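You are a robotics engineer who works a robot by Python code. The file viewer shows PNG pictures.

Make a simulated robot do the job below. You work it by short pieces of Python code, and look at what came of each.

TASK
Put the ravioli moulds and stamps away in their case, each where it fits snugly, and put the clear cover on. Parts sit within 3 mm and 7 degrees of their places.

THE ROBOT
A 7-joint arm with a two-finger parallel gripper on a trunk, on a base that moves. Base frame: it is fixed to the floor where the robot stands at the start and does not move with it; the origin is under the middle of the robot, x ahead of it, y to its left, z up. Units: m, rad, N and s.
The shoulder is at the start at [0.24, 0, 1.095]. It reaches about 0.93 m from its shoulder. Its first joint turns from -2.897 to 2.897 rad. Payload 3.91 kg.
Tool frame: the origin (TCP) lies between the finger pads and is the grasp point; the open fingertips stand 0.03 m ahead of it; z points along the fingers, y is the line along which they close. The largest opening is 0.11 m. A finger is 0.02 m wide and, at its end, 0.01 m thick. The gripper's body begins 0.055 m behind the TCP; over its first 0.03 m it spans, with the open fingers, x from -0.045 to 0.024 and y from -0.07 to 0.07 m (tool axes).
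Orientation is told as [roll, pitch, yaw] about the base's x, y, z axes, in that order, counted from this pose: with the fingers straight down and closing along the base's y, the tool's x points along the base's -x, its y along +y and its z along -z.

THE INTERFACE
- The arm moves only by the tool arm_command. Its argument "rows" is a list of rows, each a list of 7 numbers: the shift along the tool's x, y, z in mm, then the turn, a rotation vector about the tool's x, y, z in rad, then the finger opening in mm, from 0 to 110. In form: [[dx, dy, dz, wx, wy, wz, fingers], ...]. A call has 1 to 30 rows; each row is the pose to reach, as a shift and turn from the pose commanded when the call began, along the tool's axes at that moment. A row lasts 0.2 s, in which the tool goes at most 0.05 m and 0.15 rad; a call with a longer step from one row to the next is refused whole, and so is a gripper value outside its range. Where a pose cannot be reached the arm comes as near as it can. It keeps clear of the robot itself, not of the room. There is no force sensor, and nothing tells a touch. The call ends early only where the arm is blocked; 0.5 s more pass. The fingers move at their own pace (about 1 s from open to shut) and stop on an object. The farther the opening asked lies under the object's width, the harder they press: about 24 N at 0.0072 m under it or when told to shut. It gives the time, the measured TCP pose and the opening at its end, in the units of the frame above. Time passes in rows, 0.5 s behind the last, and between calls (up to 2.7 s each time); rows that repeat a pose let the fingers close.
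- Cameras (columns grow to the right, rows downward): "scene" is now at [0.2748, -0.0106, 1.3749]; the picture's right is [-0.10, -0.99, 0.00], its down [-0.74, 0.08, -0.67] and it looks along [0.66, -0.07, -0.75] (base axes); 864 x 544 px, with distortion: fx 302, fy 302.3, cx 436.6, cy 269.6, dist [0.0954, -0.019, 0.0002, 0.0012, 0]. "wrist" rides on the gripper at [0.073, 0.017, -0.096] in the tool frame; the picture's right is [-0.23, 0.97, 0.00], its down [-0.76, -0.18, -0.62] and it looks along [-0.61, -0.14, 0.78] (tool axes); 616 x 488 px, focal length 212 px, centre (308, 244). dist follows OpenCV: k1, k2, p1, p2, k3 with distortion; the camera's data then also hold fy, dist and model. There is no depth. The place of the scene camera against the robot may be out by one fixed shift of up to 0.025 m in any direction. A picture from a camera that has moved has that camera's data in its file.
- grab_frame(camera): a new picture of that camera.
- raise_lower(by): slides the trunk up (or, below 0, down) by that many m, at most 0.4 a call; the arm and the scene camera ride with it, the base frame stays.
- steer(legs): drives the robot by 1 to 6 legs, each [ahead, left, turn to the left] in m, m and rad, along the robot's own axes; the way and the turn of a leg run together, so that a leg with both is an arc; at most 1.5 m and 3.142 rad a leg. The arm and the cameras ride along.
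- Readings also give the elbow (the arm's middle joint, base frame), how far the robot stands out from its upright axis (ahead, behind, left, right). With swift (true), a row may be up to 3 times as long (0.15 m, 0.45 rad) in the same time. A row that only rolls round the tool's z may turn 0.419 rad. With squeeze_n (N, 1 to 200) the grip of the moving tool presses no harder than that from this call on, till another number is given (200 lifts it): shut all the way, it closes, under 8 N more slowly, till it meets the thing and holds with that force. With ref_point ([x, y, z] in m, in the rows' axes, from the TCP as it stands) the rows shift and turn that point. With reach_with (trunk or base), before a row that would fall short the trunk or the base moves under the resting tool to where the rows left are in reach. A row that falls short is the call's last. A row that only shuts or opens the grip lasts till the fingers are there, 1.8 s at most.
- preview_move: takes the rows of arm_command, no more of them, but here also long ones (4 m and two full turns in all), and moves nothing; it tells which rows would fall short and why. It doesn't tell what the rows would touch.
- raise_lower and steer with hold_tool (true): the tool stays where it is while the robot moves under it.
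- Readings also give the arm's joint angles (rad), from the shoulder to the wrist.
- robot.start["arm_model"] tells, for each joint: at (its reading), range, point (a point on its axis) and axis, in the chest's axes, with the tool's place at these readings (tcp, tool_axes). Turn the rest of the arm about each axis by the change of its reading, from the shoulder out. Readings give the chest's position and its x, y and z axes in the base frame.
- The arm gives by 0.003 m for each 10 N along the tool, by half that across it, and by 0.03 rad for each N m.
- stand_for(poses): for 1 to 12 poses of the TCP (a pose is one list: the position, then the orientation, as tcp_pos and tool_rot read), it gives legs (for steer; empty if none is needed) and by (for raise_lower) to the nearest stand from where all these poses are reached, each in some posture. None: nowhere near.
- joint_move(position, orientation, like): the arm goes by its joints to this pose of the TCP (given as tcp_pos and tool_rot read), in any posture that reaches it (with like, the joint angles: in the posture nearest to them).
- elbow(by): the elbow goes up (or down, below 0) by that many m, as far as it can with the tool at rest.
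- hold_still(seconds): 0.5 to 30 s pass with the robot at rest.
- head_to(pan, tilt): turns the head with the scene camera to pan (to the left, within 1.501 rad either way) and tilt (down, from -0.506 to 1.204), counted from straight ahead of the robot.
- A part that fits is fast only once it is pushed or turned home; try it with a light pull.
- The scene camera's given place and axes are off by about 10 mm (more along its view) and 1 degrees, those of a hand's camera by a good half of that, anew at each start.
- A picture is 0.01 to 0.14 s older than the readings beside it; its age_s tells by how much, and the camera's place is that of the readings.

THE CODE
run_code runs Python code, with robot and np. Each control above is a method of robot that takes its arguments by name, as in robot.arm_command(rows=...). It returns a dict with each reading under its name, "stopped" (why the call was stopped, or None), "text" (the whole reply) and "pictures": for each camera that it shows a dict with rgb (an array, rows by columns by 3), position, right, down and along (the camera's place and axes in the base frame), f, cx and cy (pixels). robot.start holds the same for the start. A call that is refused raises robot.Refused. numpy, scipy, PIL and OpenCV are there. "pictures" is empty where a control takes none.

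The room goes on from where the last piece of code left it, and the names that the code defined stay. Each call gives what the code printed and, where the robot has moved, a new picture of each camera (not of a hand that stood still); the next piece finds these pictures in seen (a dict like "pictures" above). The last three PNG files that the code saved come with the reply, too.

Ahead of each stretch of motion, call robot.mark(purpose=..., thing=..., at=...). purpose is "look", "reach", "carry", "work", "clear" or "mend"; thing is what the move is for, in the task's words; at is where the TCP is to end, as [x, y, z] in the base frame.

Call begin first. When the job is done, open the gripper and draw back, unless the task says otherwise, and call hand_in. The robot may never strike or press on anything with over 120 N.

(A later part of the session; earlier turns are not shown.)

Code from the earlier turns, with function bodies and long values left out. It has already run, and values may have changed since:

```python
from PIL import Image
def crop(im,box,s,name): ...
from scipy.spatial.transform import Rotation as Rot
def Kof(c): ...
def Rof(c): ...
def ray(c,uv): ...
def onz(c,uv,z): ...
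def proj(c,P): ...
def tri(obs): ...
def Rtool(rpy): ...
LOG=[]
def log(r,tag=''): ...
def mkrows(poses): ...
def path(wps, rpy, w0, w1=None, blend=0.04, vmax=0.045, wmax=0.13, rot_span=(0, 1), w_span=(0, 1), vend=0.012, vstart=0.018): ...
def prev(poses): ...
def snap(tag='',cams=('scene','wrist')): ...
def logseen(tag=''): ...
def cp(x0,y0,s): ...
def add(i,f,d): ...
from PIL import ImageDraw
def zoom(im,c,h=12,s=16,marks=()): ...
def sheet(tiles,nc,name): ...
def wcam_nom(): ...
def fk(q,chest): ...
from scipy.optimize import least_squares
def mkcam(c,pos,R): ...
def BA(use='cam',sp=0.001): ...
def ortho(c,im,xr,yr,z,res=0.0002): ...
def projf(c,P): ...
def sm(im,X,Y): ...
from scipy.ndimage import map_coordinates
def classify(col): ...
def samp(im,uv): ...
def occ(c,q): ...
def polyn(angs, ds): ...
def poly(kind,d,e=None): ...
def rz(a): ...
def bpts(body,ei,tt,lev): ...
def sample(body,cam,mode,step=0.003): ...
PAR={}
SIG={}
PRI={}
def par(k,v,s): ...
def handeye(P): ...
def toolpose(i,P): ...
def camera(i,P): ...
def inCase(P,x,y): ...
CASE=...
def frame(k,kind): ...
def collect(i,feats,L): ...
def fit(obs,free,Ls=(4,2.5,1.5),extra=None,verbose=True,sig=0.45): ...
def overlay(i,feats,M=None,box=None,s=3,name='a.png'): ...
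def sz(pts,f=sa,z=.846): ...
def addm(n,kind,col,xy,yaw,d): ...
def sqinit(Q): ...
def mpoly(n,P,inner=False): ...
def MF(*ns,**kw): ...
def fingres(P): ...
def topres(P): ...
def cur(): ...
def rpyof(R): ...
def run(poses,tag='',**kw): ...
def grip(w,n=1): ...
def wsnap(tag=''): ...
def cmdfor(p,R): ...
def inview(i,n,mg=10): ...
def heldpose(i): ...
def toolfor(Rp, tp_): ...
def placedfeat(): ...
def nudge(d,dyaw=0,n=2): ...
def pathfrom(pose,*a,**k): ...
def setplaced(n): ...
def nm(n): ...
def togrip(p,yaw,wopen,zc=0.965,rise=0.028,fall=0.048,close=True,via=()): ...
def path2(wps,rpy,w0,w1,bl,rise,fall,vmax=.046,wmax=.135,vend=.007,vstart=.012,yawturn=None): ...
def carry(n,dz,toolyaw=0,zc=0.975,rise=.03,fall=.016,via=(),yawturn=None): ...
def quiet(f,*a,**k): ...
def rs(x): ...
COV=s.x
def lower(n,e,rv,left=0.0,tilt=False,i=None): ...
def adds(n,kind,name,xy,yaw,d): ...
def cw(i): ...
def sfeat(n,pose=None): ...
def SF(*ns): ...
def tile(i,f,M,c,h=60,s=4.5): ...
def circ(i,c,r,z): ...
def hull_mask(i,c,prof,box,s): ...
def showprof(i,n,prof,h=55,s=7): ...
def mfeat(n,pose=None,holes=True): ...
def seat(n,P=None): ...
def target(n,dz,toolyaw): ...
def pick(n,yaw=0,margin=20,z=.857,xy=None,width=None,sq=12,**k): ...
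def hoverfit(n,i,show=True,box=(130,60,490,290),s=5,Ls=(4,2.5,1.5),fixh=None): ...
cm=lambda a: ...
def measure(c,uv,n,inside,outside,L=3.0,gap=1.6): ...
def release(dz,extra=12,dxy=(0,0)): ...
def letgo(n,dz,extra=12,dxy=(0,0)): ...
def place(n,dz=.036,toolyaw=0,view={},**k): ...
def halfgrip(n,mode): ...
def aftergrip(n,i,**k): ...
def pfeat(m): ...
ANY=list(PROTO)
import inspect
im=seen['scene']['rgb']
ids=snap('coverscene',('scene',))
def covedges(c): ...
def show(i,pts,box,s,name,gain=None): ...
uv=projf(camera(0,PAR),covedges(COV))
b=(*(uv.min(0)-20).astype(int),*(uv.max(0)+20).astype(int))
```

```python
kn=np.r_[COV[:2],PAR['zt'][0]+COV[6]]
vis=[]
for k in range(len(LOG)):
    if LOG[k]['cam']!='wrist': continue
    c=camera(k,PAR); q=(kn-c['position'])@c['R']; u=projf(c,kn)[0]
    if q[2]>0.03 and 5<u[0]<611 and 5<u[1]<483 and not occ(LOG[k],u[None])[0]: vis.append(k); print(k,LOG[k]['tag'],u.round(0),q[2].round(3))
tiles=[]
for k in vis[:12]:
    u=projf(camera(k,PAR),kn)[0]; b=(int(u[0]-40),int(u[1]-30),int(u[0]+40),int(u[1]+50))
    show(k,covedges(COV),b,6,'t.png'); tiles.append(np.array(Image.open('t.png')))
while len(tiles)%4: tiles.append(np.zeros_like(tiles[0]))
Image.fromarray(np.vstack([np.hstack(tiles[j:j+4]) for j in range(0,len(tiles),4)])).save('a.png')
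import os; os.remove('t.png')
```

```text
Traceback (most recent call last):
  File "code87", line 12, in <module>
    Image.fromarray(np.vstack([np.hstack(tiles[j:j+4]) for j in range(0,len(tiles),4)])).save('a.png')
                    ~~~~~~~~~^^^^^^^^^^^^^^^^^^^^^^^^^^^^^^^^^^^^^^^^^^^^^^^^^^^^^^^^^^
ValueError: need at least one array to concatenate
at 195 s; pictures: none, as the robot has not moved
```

```python
par('cov',COV[:3],[.004,.004,.03]); par('covd',COV[3:6],.003); par('knob',[.0158,.086,.0998],.003)
def covbody(P):
    return poly('rect',*P['covd'][:2]),0.,P['covd'][2],rz(P['cov'][2]),np.r_[P['cov'][:2],P['zt'][0]]
def knobbody(P):
    return poly('round',P['knob'][0]),P['knob'][1],P['knob'][2],rz(P['cov'][2]),np.r_[P['cov'][:2],P['zt'][0]]
F={'cov':(covbody,'sil',ANY,ANY,.008),'knob':(knobbody,'sil',ANY,ANY,.003)}
M=fit({0:F,71:F,40:F},['cov','covd','knob'],Ls=(2,1.5,1.2))
overlay(71,F,M,(170,255,240,305),20,'a.png')
overlay(71,F,M,(60,220,340,380),6,'b.png')
overlay(0,F,M,(240,200,310,250),20,'c.png')
```

```text
0 cov:97/0.13 knob:42/0.20
71 cov:55/0.24 knob:42/0.17
40 cov:38/0.35 knob:42/0.21
cov [855.2, 300.8, 7.1] +- [0.5, 0.4, 1.7]
covd [92.8, 167.6, 74.7] +- [0.5, 0.4, 0.8]
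knob [15.0, 88.8, 100.2] +- [0.2, 0.6, 0.6]
at 195 s; pictures: a.png, b.png, c.png
```

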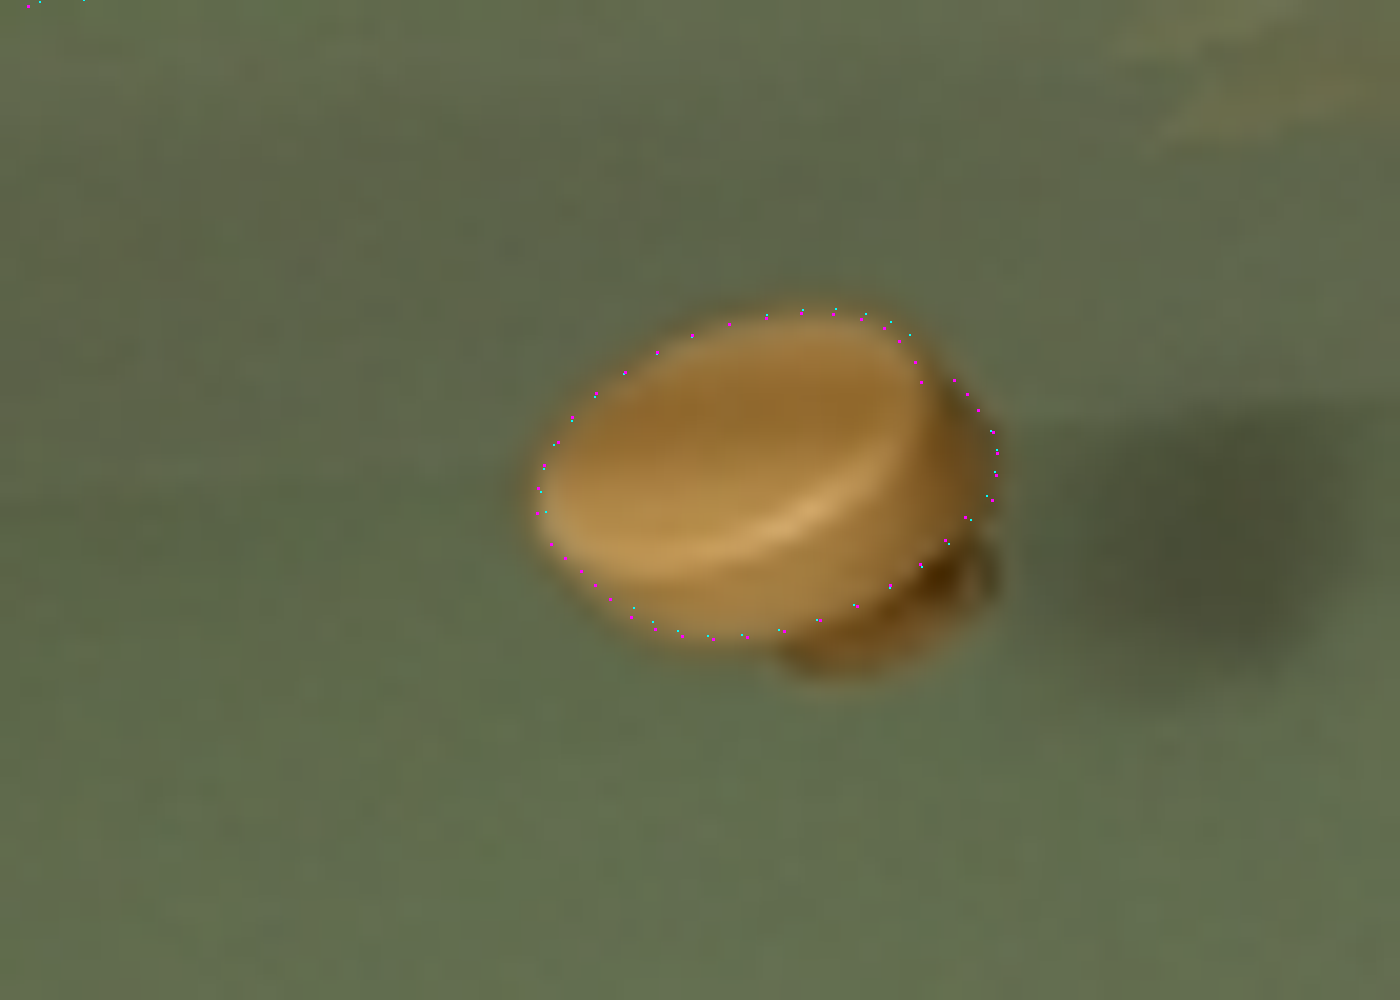

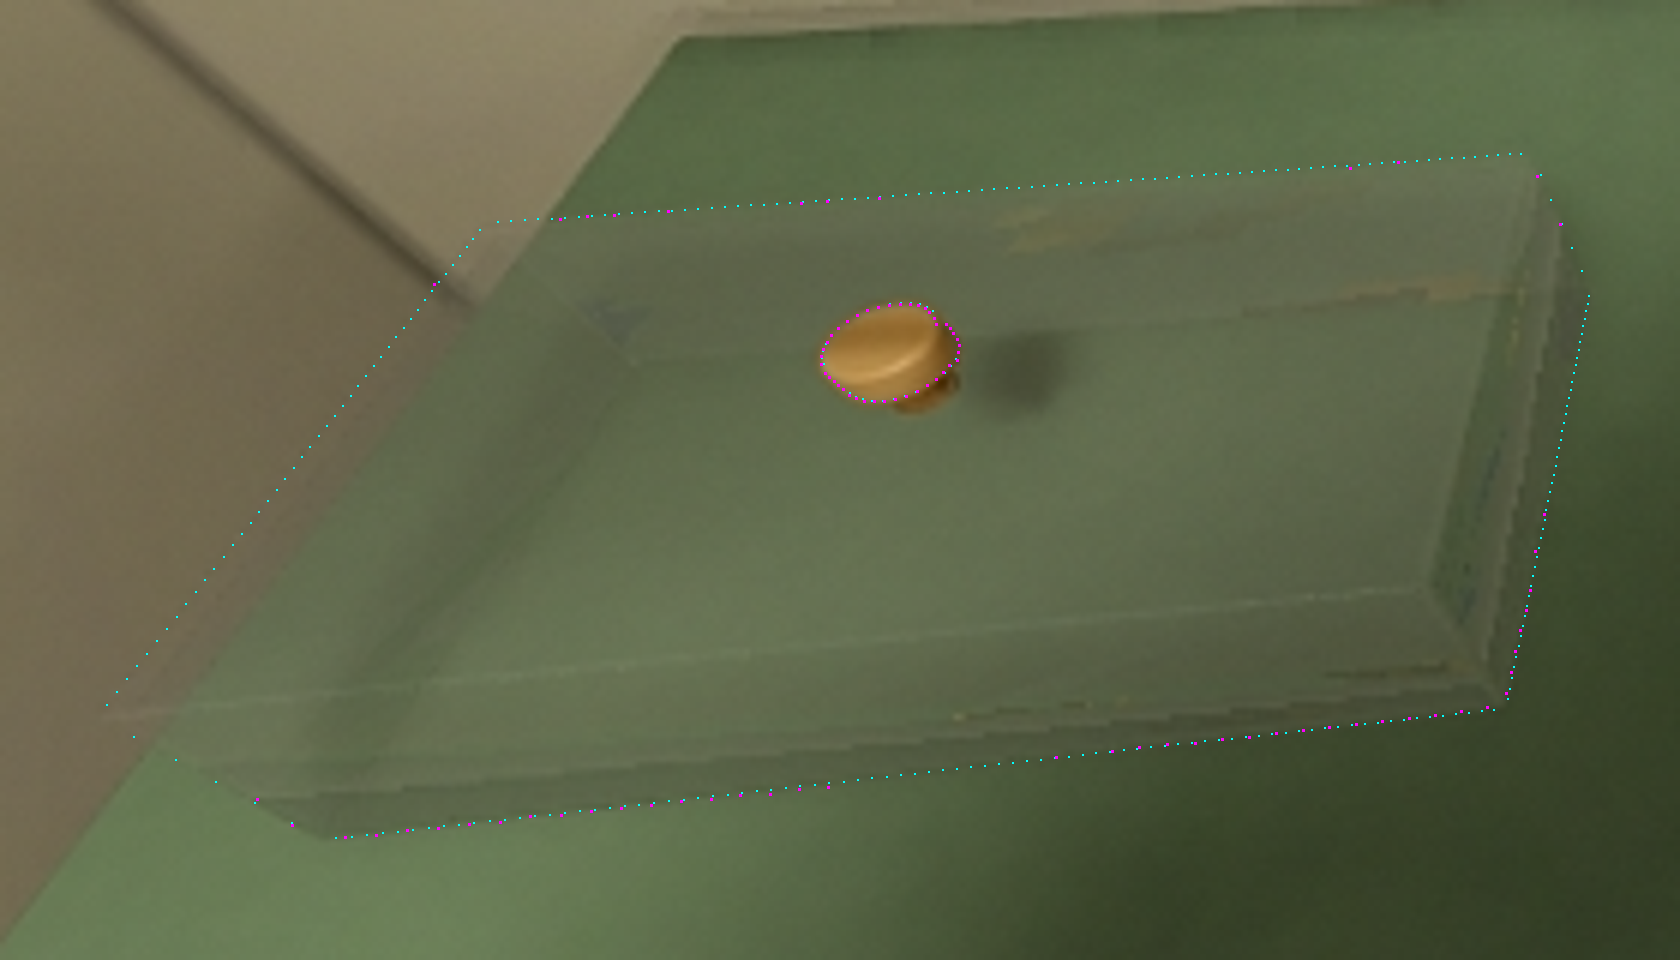

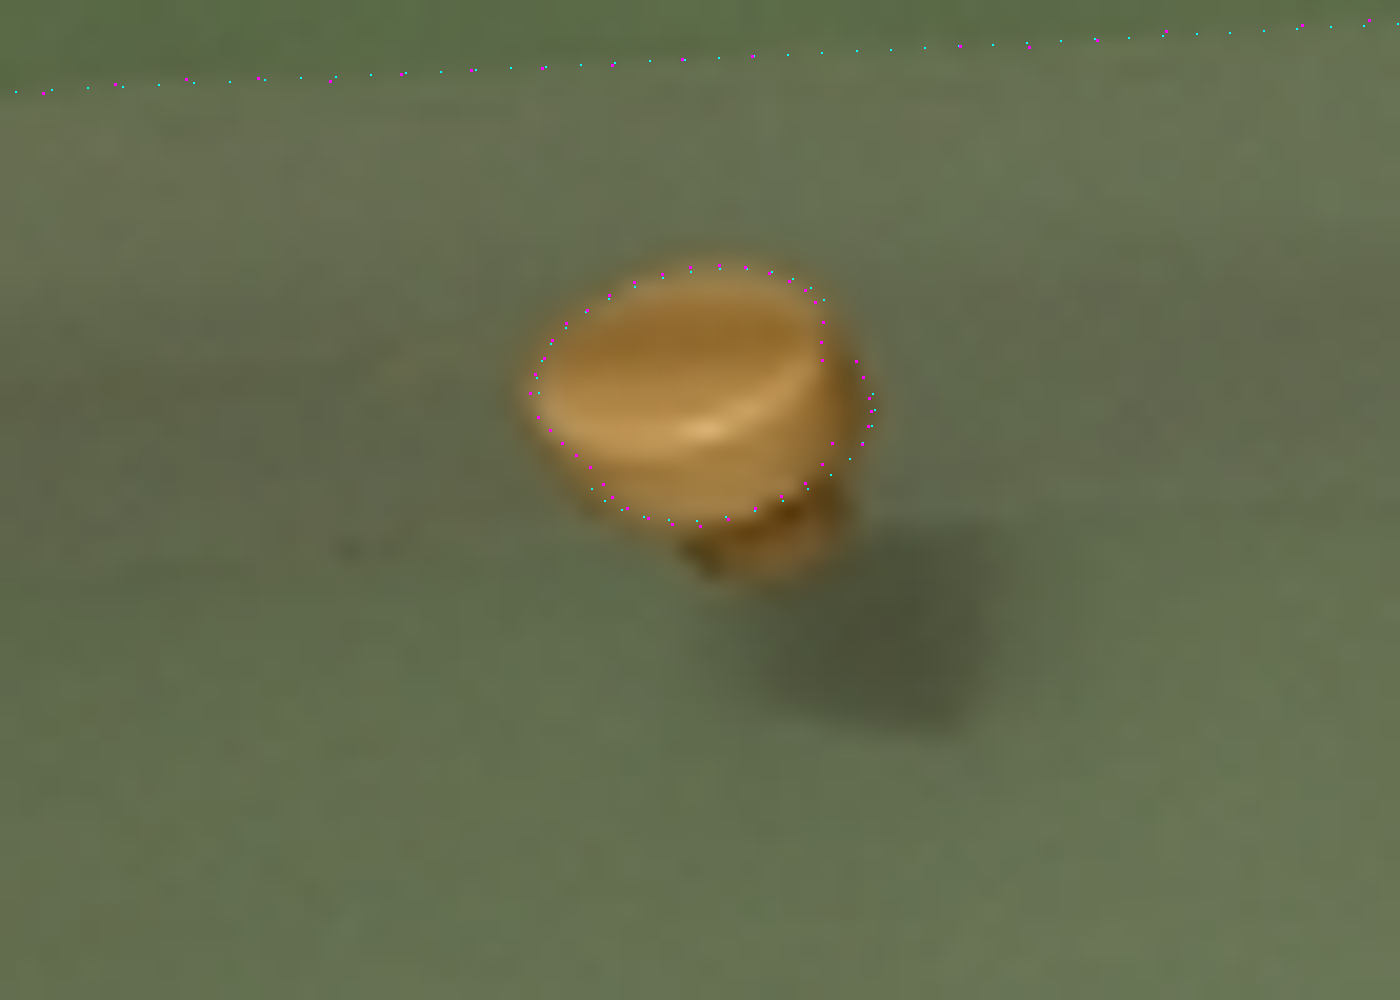

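```python
letgo('D3',0,extra=10)
gp=np.r_[PAR['cov'][:2],0.9285]
ps=togrip(gp,np.pi+PAR['cov'][2],58,zc=0.985,rise=.054,fall=.032)
print(len(ps)); 
for p_,R_,w_ in ps: print(p_.round(3),np.round(rpyof(R_),3),round(w_,1))
pv=prev(ps)
if pv['text'].startswith('every row'):
    robot.mark(purpose='reach',thing='clear cover (by its knob)',at=gp.tolist())
    r=run(ps,'gripCover',squeeze_n=200)
    ig=snap('gripCover'); print(ig)
```

```text
openD3 n 1 t 196.2 stopped None tcp [0.7108, -0.4333, 0.875] err [ 0.1 -1.3  1.9] [-1.  6. -2.] w 0.0913 q [-0.073, 1.815, 1.803, 1.922, 1.412, 1.274, -1.813] chest z 1.1
24
[ 0.711 -0.432  0.892] [ 1.000e-03  4.000e-03 -3.119e+00] 91.8
[ 0.711 -0.432  0.924] [ 1.000e-03  4.000e-03 -3.119e+00] 91.8
[ 0.713 -0.423  0.965] [ 1.00e-03  3.00e-03 -3.12e+00] 89.1
[ 0.72  -0.385  0.984] [ 0.000e+00  3.000e-03 -3.121e+00] 86.1
[ 0.729 -0.342  0.985] [ 0.000e+00  3.000e-03 -3.121e+00] 83.1
[ 0.737 -0.298  0.985] [ 0.000e+00  3.000e-03 -3.122e+00] 80.1
[ 0.746 -0.255  0.985] [ 0.000e+00  3.000e-03 -3.123e+00] 77.1
[ 0.755 -0.211  0.985] [ 0.000e+00  2.000e-03 -3.124e+00] 74.1
[ 0.763 -0.167  0.985] [-0.000e+00  2.000e-03 -3.124e+00] 71.1
[ 0.772 -0.124  0.985] [-0.000e+00  2.000e-03 -3.125e+00] 68.0
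[ 0.78  -0.08   0.985] [-0.000e+00  2.000e-03 -3.126e+00] 65.0
[ 0.789 -0.037  0.985] [-0.000e+00  2.000e-03 -3.127e+00] 62.0
[0.798 0.007 0.985] [-0.000e+00  1.000e-03 -3.127e+00] 59.0
[0.806 0.05  0.985] [-0.000e+00  1.000e-03 -3.128e+00] 58.0
[0.815 0.094 0.985] [-1.000e-03  1.000e-03 -3.129e+00] 58.0
[0.824 0.137 0.985] [-1.000e-03  1.000e-03 -3.129e+00] 58.0
[0.832 0.181 0.985] [-1.00e-03  1.00e-03 -3.13e+00] 58.0
[0.841 0.225 0.985] [-1.000e-03  0.000e+00 -3.131e+00] 58.0
[0.849 0.263 0.985] [-1.000e-03  0.000e+00 -3.132e+00] 58.0
[0.855 0.293 0.976] [-1.000e-03  0.000e+00 -3.132e+00] 58.0
[0.856 0.302 0.954] [-1.000e-03  0.000e+00 -3.133e+00] 58.0
[0.856 0.302 0.937] [-1.000e-03  0.000e+00 -3.133e+00] 58.0
[0.856 0.302 0.927] [-1.000e-03  0.000e+00 -3.133e+00] 58.0
[0.856 0.302 0.927] [-1.000e-03  0.000e+00 -3.133e+00] 0
every row is in reach
gripCover n 24 t 202.1 stopped None tcp [0.8577, 0.3005, 0.9262] err [ 1.5 -1.3 -0.5] [-5.  1. -4.] w 0.0313 q [-1.395, 1.627, 1.55, 1.4, 1.515, 1.602, -0.012] chest z 1.0997
[72, 73]
at 202 s; pictures: scene, wrist
```

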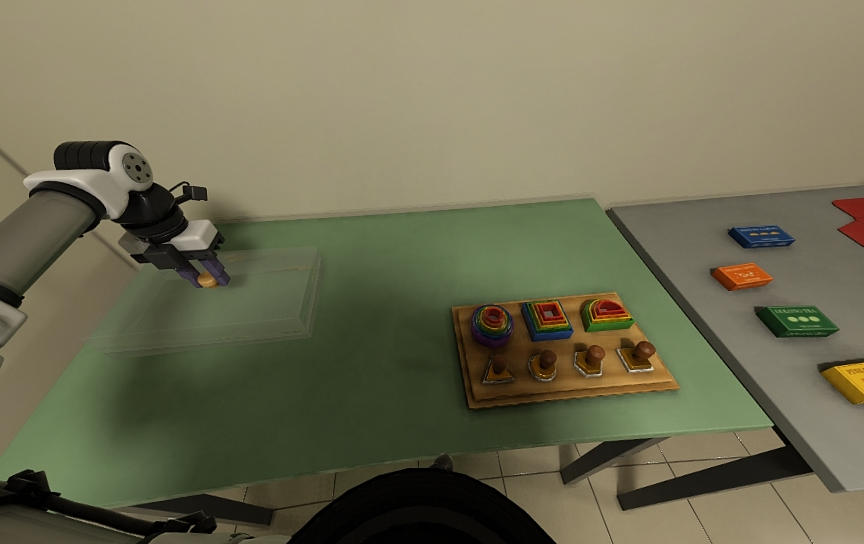

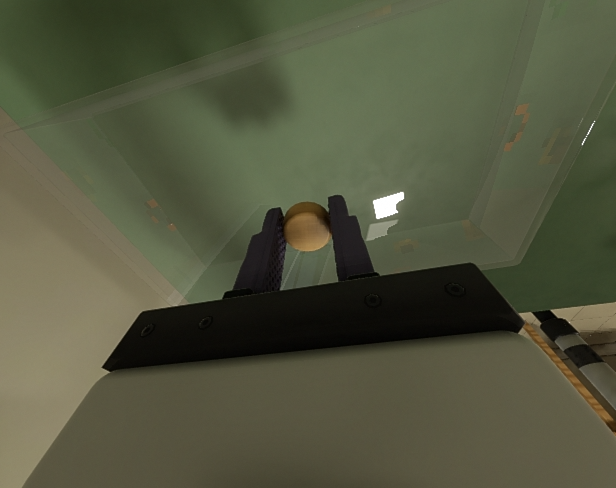

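```python
crop(LOG[72]['rgb'],(440,280,690,420),7,'a.png')
C2=np.r_[PAR['cov'],PAR['covd'],PAR['knob'][2]]
show(73,None,(0,0,616,330),3,'b.png',2.5)
show(73,covedges(C2),(0,0,616,330),3,'c.png',2.5)
```

```text
at 202 s; pictures: a.png, b.png, c.png
```

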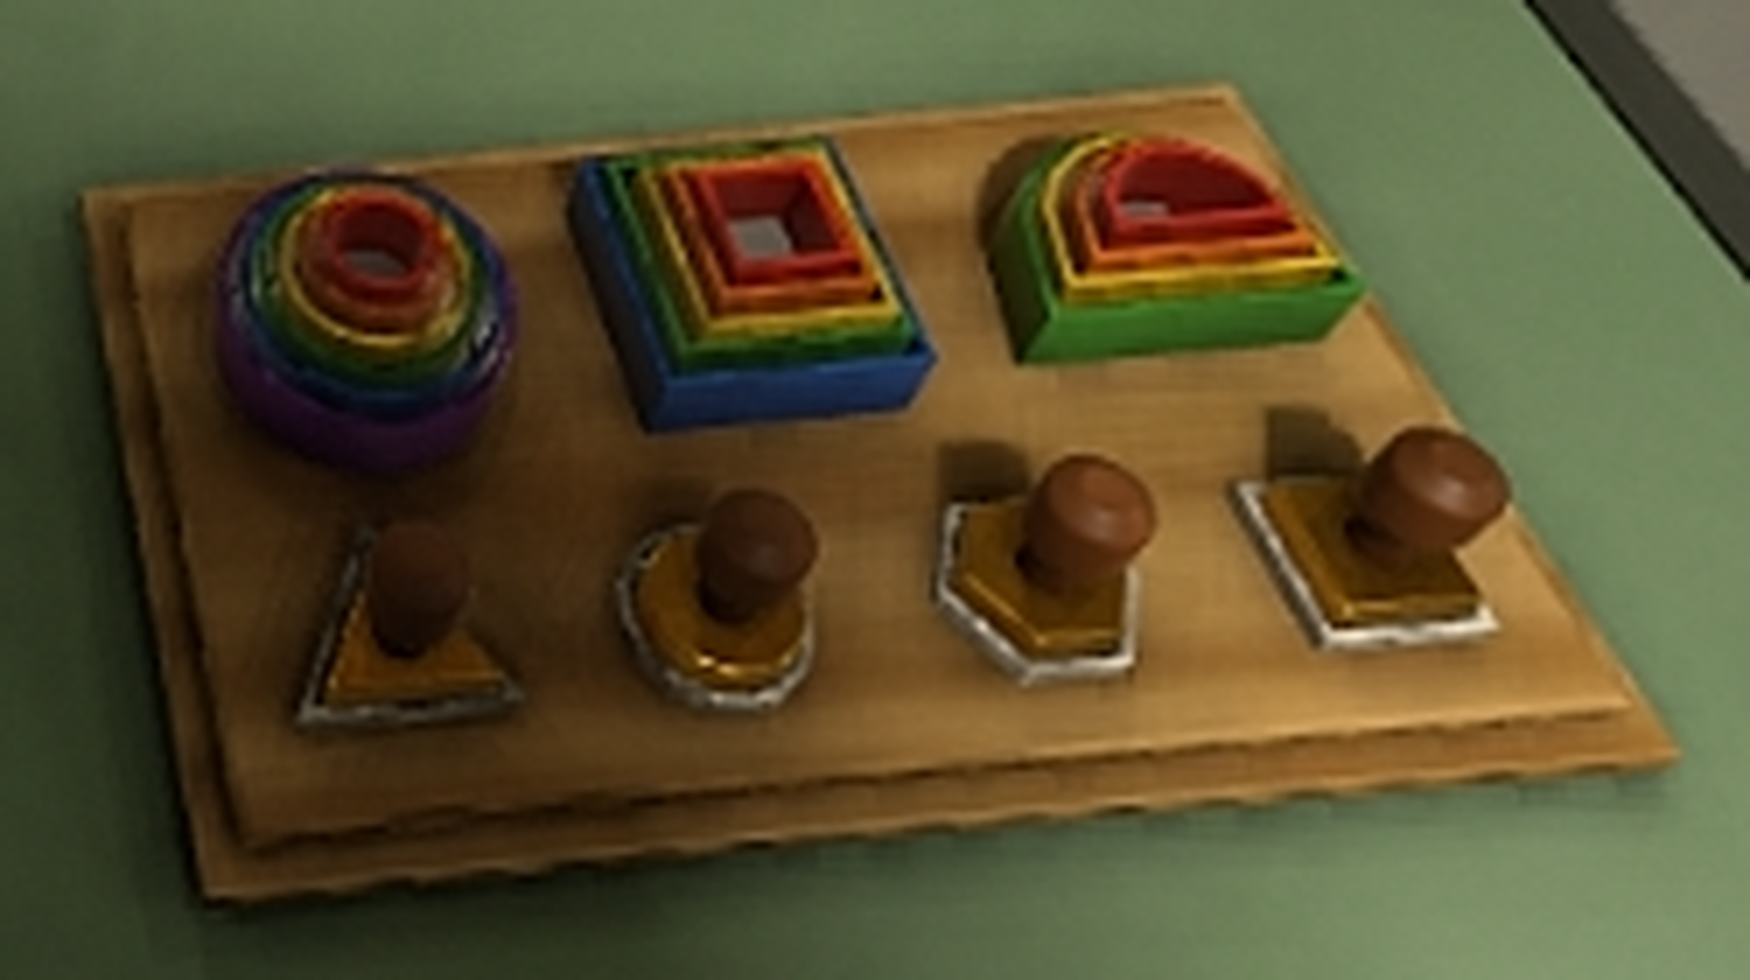

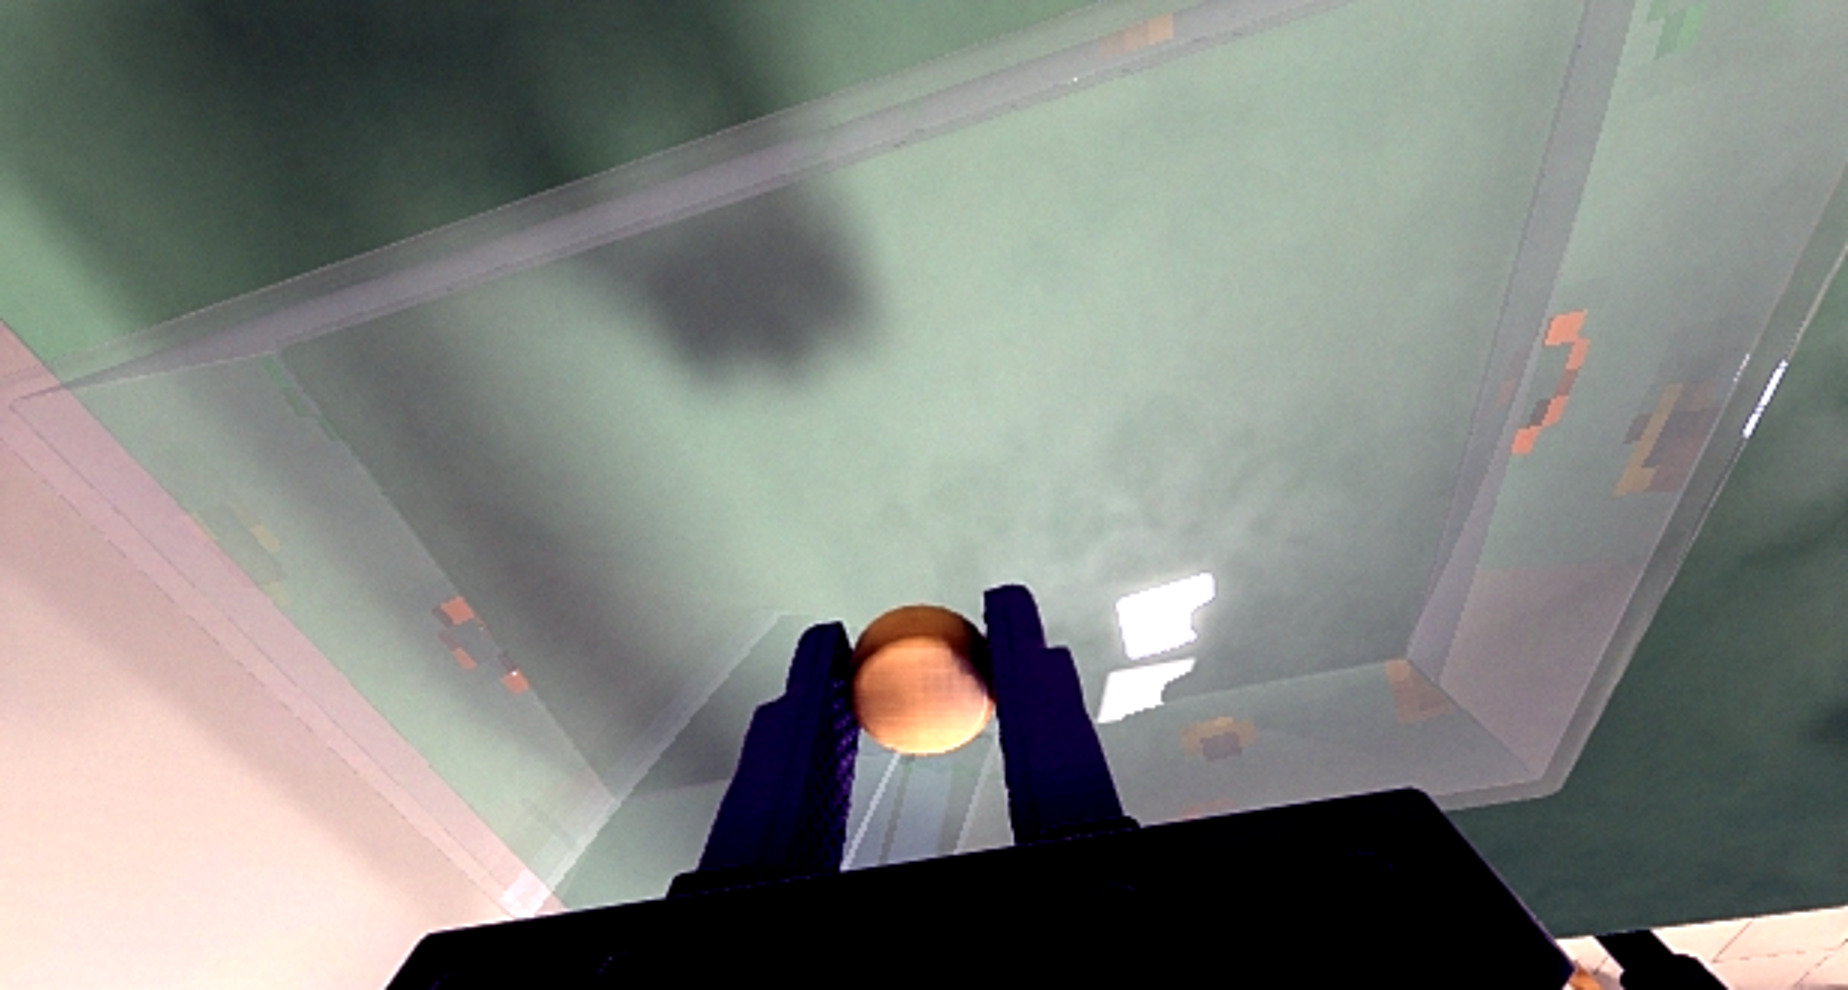

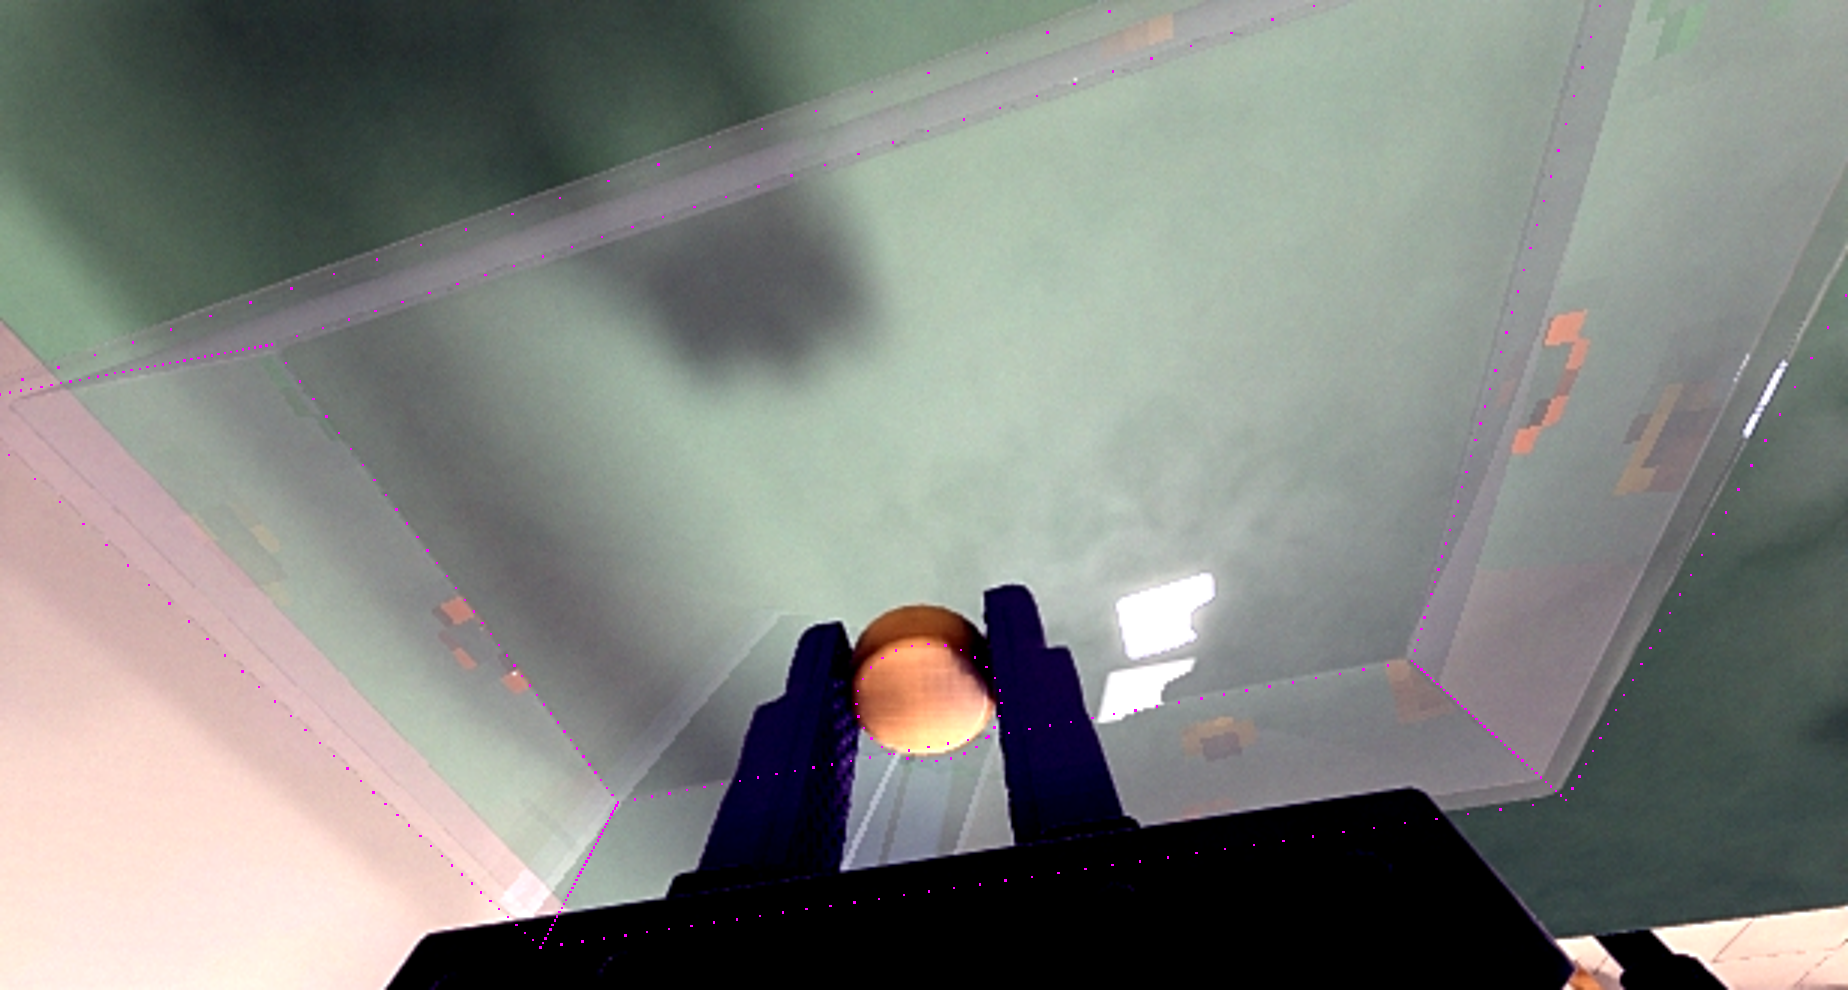

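```python
def avgimg(i,n=8):
    cam=LOG[i]['cam']; acc=[LOG[i]['rgb'].astype(np.float32)]
    for _ in range(n-1): acc.append(robot.grab_frame(camera=cam)['pictures'][cam]['rgb'].astype(np.float32))
    print('noise',np.std(acc[1]-acc[0])/1.414)
    LOG[i]['f32']=np.mean(acc,0); LOG[i]['rgb']=np.clip(LOG[i]['f32']+.5,0,255).astype(np.uint8)
avgimg(73,10); avgimg(72,6)
from scipy import ndimage as ndi
def gradimg(i,box,s,name,pts=None,g=25):
    im=LOG[i].get('f32',LOG[i]['rgb'].astype(np.float32))
    G=np.sqrt(sum(ndi.gaussian_gradient_magnitude(im[...,k],0.7)**2 for k in range(3)))
    a=Image.fromarray(np.clip(G*g,0,255).astype(np.uint8)).convert('RGB').crop(box); a=a.resize((int(a.width*s),int(a.height*s)),Image.BICUBIC); d=ImageDraw.Draw(a)
    if pts is not None:
      for u in projf(camera(i,PAR),pts):
        X,Y=(u[0]-box[0])*s,(u[1]-box[1])*s; d.rectangle([X-.7,Y-.7,X+.7,Y+.7],fill=(255,0,255))
    a.save(name)
gradimg(73,(0,0,616,330),3,'a.png',g=35)
```

```text
noise 2.7415426
noise 0.7688973
at 202 s; pictures: a.png
```

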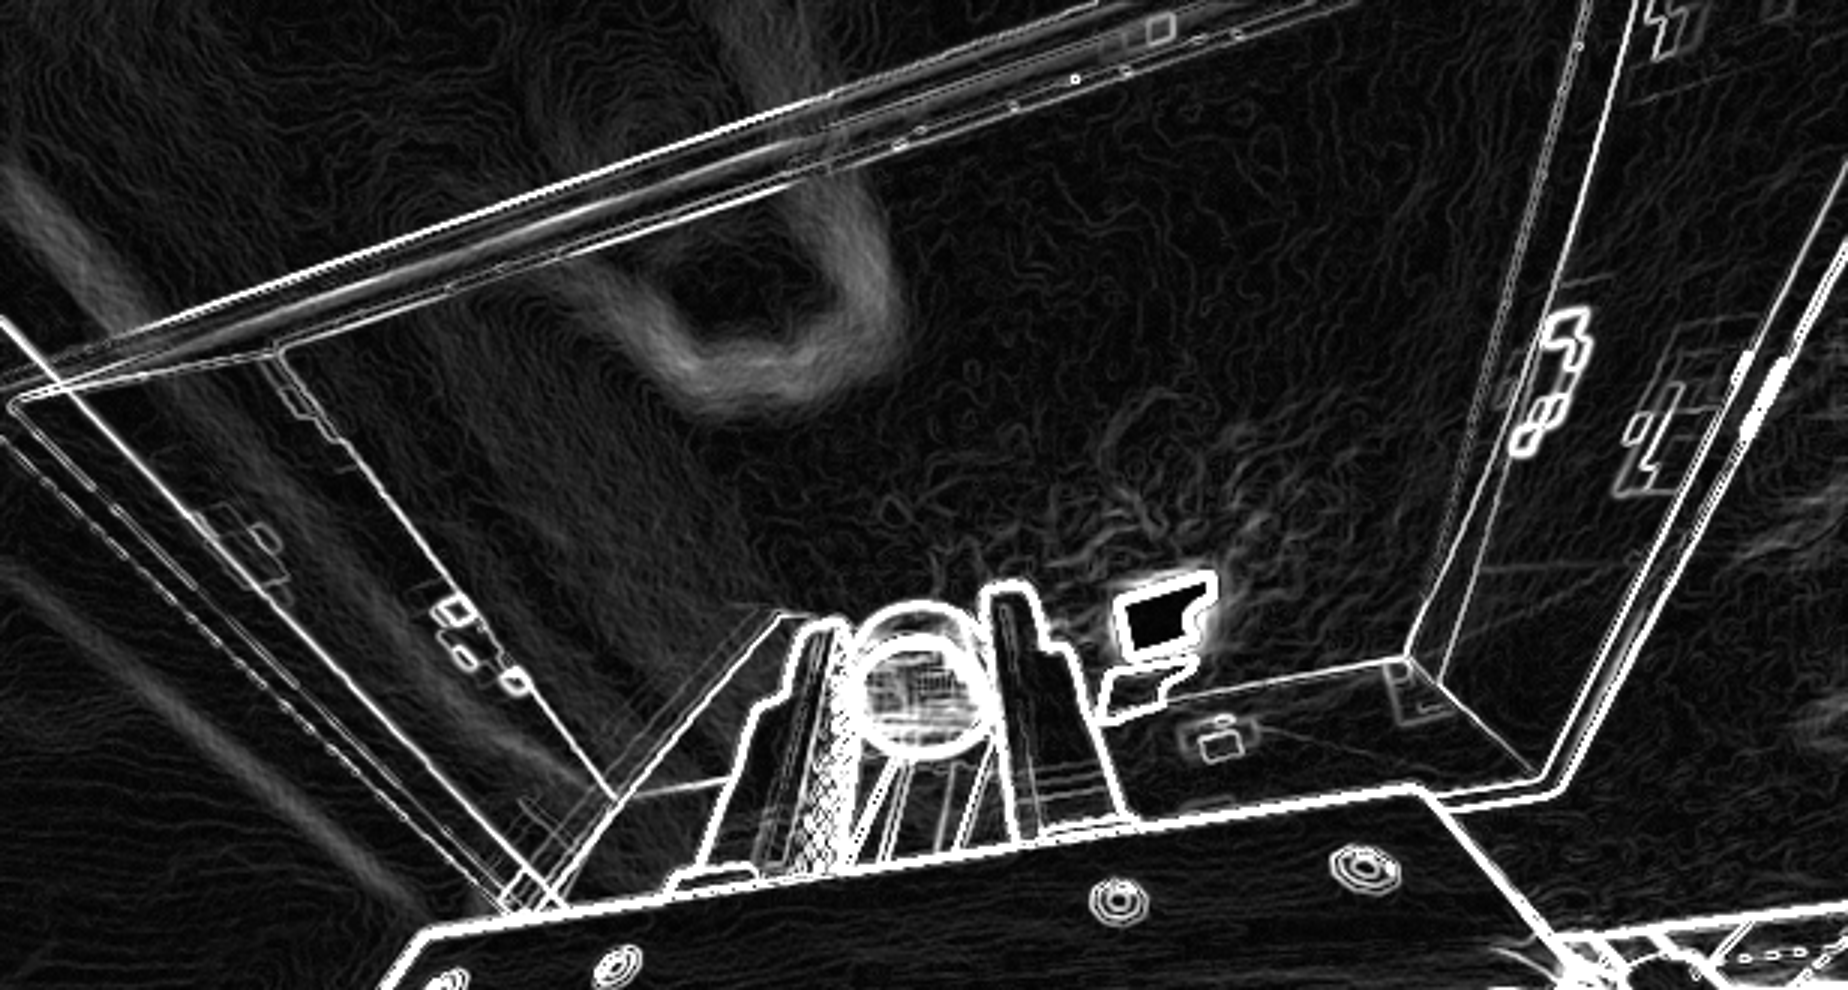

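```python
def gmag(i,sig=0.7):
    im=LOG[i].get('f32',LOG[i]['rgb'].astype(np.float32))
    return np.sqrt(sum(ndi.gaussian_gradient_magnitude(im[...,k],sig)**2 for k in range(3)))
def ridge(G,A,B,L=1.6,seg=14):
    A=np.array(A,float);B=np.array(B,float); ln=np.linalg.norm(B-A); t=(B-A)/ln; n=np.array([-t[1],t[0]]); out=[]
    k=max(1,int(ln/seg)); ts=np.arange(-L,L+.01,.1)
    for j in range(k):
        c=A+(j+.5)/k*(B-A); al=np.linspace(-.5,.5,15)*ln/k
        uv=c+al[:,None,None]*t+ts[None,:,None]*n
        pr=np.median(map_coordinates(G,[uv[...,1]-.5,uv[...,0]-.5],order=3,mode='nearest'),0); m=pr.argmax()
        if 0<m<len(ts)-1 and pr[m]>1.0: out.append(c+ts[m]*n)
    return np.array(out).reshape(-1,2)
SIDE={'far':((1,-1),(1,1)),'near':((-1,-1),(-1,1)),'left':((-1,1),(1,1)),'right':((-1,-1),(1,-1))}
par('cd',[.0935,.168,.0725,.003],[.003,.003,.003,.001])
def cline(P,lev,side):
    a,b,h,t=P['cd']; z={'ot':h,'it':h-t,'ib':0,'ob':0}[lev]
    if lev[0]=='i': a-=t;b-=t
    return np.array([[sx*a,sy*b,z] for sx,sy in SIDE[side]])
def lres(cam,W,uv):
    d=np.c_[(uv[:,0]-cam['cx'])/cam['f'],(uv[:,1]-cam['cy'])/cam['f'],np.ones(len(uv))]
    q=(W-cam['position'])@cam['R']; n=np.cross(q[0],q[1]); n/=np.linalg.norm(n[:2]); return d@n*cam['f']
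L73={('ot','far'):[((150,328),(1090,3))],('ot','left'):[((3,440),(490,895))],('ot','right'):[((1845,255),(1562,790))],('ot','near'):[((1555,795),(1460,810))],
 ('it','left'):[((12,408),(480,865))],('it','right'):[((1845,175),(1545,778))],('it','near'):[((1540,780),(1450,795))],
 ('ib','far'):[((285,350),(1350,2))],('ib','left'):[((282,355),(612,795))],('ib','right'):[((1582,3),(1410,650))],('ib','near'):[((1400,659),(1200,698)),((725,780),(630,796))]}
G=gmag(73)
O73={k:np.concatenate([ridge(G,np.array(a)/3,np.array(b)/3) for a,b in v]) for k,v in L73.items()}
cam=camera(73,PAR); kb=lambda P,R,t:(poly('round',P['knob'][0]),P['knob'][1],P['knob'][2],R,t)
def resid(x,split=False):
    P=dict(PAR); P['cd']=x[6:10]; R=Rot.from_euler('xyz',x[3:6]).as_matrix(); t=x[:3]
    o={k:lres(cam,cline(P,*k)@R.T+t,uv) for k,uv in O73.items()}
    if split: return o
    return np.r_[np.concatenate(list(o.values()))/.3,(t[2]-PAR['zt'][0])/.0005,x[3:5]/.01,(x[6:10]-PRI['cd'])/SIG['cd']]
x0=np.r_[PAR['cov'][:2],PAR['zt'][0],0,0,PAR['cov'][2],PAR['cd']]
s=least_squares(resid,x0,loss='soft_l1',x_scale=.001)
print((s.x*1000).round(1), (np.sqrt(np.diag(np.linalg.inv(s.jac.T@s.jac)))*1000).round(1))
for k,v in resid(s.x,True).items(): print(k,len(v),v.round(1))
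XC=s.x.copy()
tp,Rt=toolpose(73,PAR); Rc_=Rot.from_euler('xyz',XC[3:6]).as_matrix()
print('tool',tp,rpyof(Rt)); print('knob axis at head in tool',Rt.T@(XC[:3]+Rc_@[0,0,.094]-tp))
```

```text
[855.5 302.5 819.4  -1.1   2.3   7.4  94.1 169.4  71.1   3.2] [0.2 0.2 0.5 1.6 0.7 0.4 0.3 0.4 0.2 0. ]
('ot', 'far') 23 [-0.1  0.  -0.   0.   0.1 -0.   0.  -0.1  0.   0.1  0.  -0.1  0.1 -0.1
 -0.   0.  -0.4 -0.3 -0.4 -0.3 -0.1 -0.6 -0.1]
('ot', 'left') 15 [0.3 0.4 0.4 0.4 0.3 0.1 0.2 0.4 0.4 0.3 0.4 0.1 0.1 0.2 0.1]
('ot', 'right') 14 [0.5 0.5 0.5 0.3 0.3 1.1 1.1 0.9 0.7 0.7 0.4 0.5 0.4 0.6]
('ot', 'near') 2 [-0.2 -0.4]
('it', 'left') 15 [-0.1 -0.1 -0.3  0.1 -0.3 -0.4  0.1 -0.2 -0.3  0.1 -0.4 -0.2  0.1  0.1
 -0.4]
('it', 'right') 16 [-0.6 -0.6 -0.6 -0.4 -0.4 -0.7 -0.2 -0.2 -0.2 -0.1 -0.  -0.   0.   0.1
  0.1  0.1]
('it', 'near') 2 [ 0.2 -0.1]
('ib', 'far') 26 [ 0.3  0.2  0.3  0.2  0.3  0.4  0.3  0.2  0.3  0.2  0.3  0.2  0.4 -0.1
  0.1  0.  -0.1  0.1 -0.2 -0.1  0.1  0.   0.2  0.2  0.  -0.1]
('ib', 'left') 13 [-0.7 -0.7 -0.5 -0.2 -0.  -0.1  0.  -0.3 -0.3 -0.  -0.   0.  -0. ]
('ib', 'right') 15 [-0.5 -0.2 -0.4 -0.4 -0.3 -0.2 -0.4 -0.5 -0.3 -0.5  1.4  1.2  0.9  1.
 -0. ]
('ib', 'near') 6 [ 0.3  0.2  0.2  0.1 -0.2 -0.2]
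tool [0.85749389 0.30219312 0.92713715] [ 2.92404463e-03 -1.55601814e-03 -3.13615676e+00]
knob axis at head in tool [-0.00171428 -0.00041861  0.01373395]
at 202 s; pictures: none, as the robot has not moved
```

```python
PAR['cd']=XC[6:10].copy()
HR=Rt.T@Rc_; Ht=Rt.T@(XC[:3]-tp)      # cover in tool
print(Ht,Rot.from_matrix(HR).as_euler('xyz'))
Rgoal=rz(PAR['case'][2]); tgoal=np.r_[PAR['case'][:2],PAR['zt'][0]+.0195+.008]
Rtg=Rgoal@HR.T; ptg=tgoal-Rtg@Ht
print(ptg,rpyof(Rtg))
pc,rc=cmdfor(ptg,Rtg); p0,_=cur(); zc=1.04
ps=path2([np.r_[p0[:2],zc],np.r_[pc[:2],zc],pc],rc,0,0,[zc-p0[2]-.02,zc-1.012],.02,1.012-pc[2],vmax=.04,vstart=.008,vend=.005)
print(len(ps))
for p_,R_,w_ in ps: print(p_.round(3),np.round(rpyof(R_),3),round(w_,1))
pv=prev(ps)
if pv['text'].startswith('every row') and len(ps)<=30:
    robot.mark(purpose='carry',thing='clear cover',at=ptg.tolist())
    r=run(ps,'hoverCover')
    ih=snap('hoverCover'); print(ih)
```

```text
[-0.00178287 -0.00059038  0.10773376] [-3.13976395e+00 -7.26139880e-04 -1.92509769e-03]
[ 0.7047368  -0.32792704  0.95461532] [ 1.82729906e-03  7.29657743e-04 -3.12384695e+00]
23
[0.856 0.302 0.942] [-1.000e-03  0.000e+00 -3.133e+00] 0.0
[0.856 0.3   0.972] [-1.000e-03  0.000e+00 -3.132e+00] 0.0
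[0.852 0.286 1.008] [-1.000e-03  0.000e+00 -3.132e+00] 0.0
[0.845 0.256 1.032] [-1.000e-03  0.000e+00 -3.131e+00] 0.0
[0.836 0.218 1.04 ] [-1.00e-03  0.00e+00 -3.13e+00] 0.0
[0.827 0.18  1.04 ] [-1.00e-03  0.00e+00 -3.13e+00] 0.0
[0.818 0.141 1.04 ] [-0.     0.    -3.129] 0.0
[0.809 0.103 1.04 ] [-0.     0.    -3.129] 0.0
[0.799 0.064 1.04 ] [-0.     0.    -3.128] 0.0
[0.79  0.025 1.04 ] [-0.     0.    -3.127] 0.0
[ 0.781 -0.013  1.04 ] [-0.     0.    -3.127] 0.0
[ 0.772 -0.052  1.04 ] [ 0.     0.    -3.126] 0.0
[ 0.762 -0.09   1.04 ] [ 0.     0.    -3.126] 0.0
[ 0.753 -0.129  1.04 ] [ 0.000e+00  1.000e-03 -3.125e+00] 0.0
[ 0.744 -0.168  1.04 ] [ 0.000e+00  1.000e-03 -3.124e+00] 0.0
[ 0.735 -0.206  1.04 ] [ 0.000e+00  1.000e-03 -3.124e+00] 0.0
[ 0.725 -0.245  1.04 ] [ 1.000e-03  1.000e-03 -3.123e+00] 0.0
[ 0.716 -0.283  1.04 ] [ 1.000e-03  1.000e-03 -3.123e+00] 0.0
[ 0.708 -0.319  1.03 ] [ 1.000e-03  1.000e-03 -3.122e+00] 0.0
[ 0.706 -0.327  1.001] [ 1.000e-03  1.000e-03 -3.122e+00] 0.0
[ 0.706 -0.327  0.977] [ 1.000e-03  1.000e-03 -3.122e+00] 0.0
[ 0.706 -0.327  0.961] [ 1.000e-03  1.000e-03 -3.122e+00] 0.0
[ 0.706 -0.327  0.953] [ 1.000e-03  1.000e-03 -3.122e+00] 0.0
every row is in reach
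hoverCover n 23 t 207.7 stopped None tcp [0.7033, -0.3277, 0.9541] err [-2.4 -0.8  1.3] [-1.  1. -2.] w 0.0313 q [-0.422, 1.82, 1.531, 2.173, 1.342, 1.459, -1.759] chest z 1.0994
[74, 75]
at 208 s; pictures: scene, wrist
```

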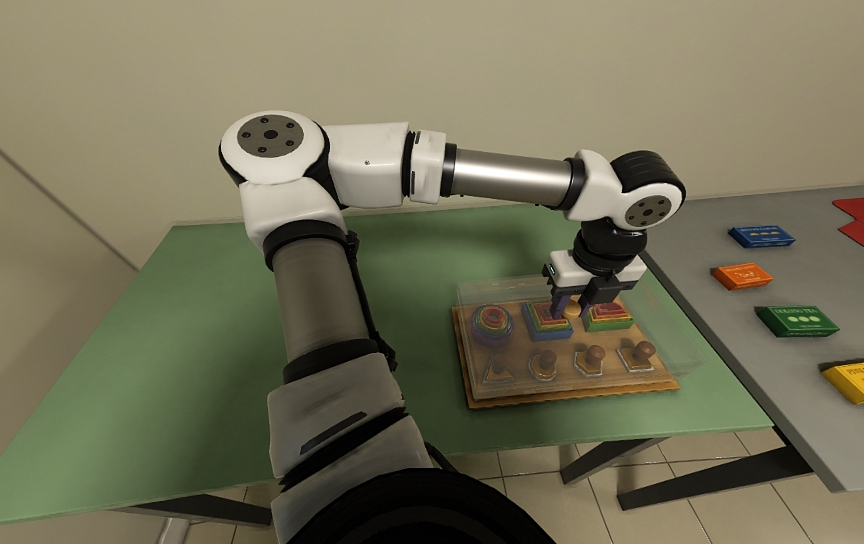

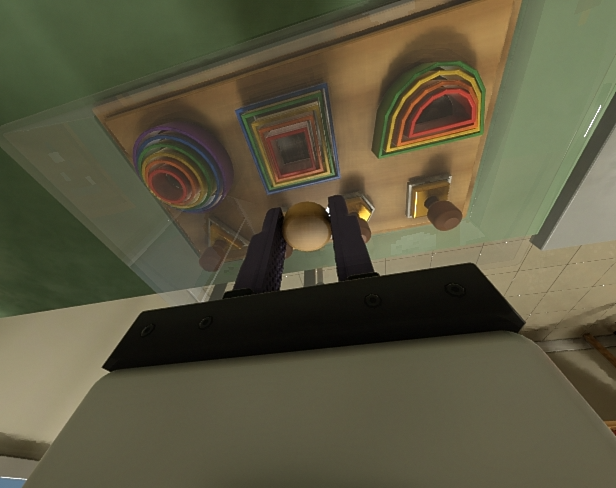

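```python
avgimg(75,10); avgimg(74,5)
def heldcov(i,P=None):
    tp,Rt=toolpose(i,P or PAR); return Rt@HR,tp+Rt@Ht
def covpts(R,t,keys=None,n=40):
    keys=keys or [(l,s_) for l in ('ot','ib') for s_ in SIDE]
    return np.concatenate([(lambda W:W[0]+np.linspace(0,1,n)[:,None]*(W[1]-W[0]))(cline(PAR,*k)@R.T+t) for k in keys])
def casepts(n=40):
    o=[]
    for a,b,z in [(*PAR['plate'],),(.089,.164,PAR['zu'][0])]:
        for s_ in SIDE.values():
            W=np.array([[sx*a,sy*b,z] for sx,sy in s_])@rz(PAR['case'][2]).T+np.r_[PAR['case'][:2],PAR['zt'][0]]
            o.append(W[0]+np.linspace(0,1,n)[:,None]*(W[1]-W[0]))
    return np.concatenate(o)
show(75,None,(0,0,616,330),3,'a.png',1.8)
gradimg(75,(0,0,616,330),3,'b.png',covpts(*heldcov(75)),g=25)
gradimg(75,(0,0,616,330),3,'c.png',casepts(),g=25)
```

```text
noise 3.6997757
noise 0.7687395
at 208 s; pictures: a.png, b.png, c.png
```

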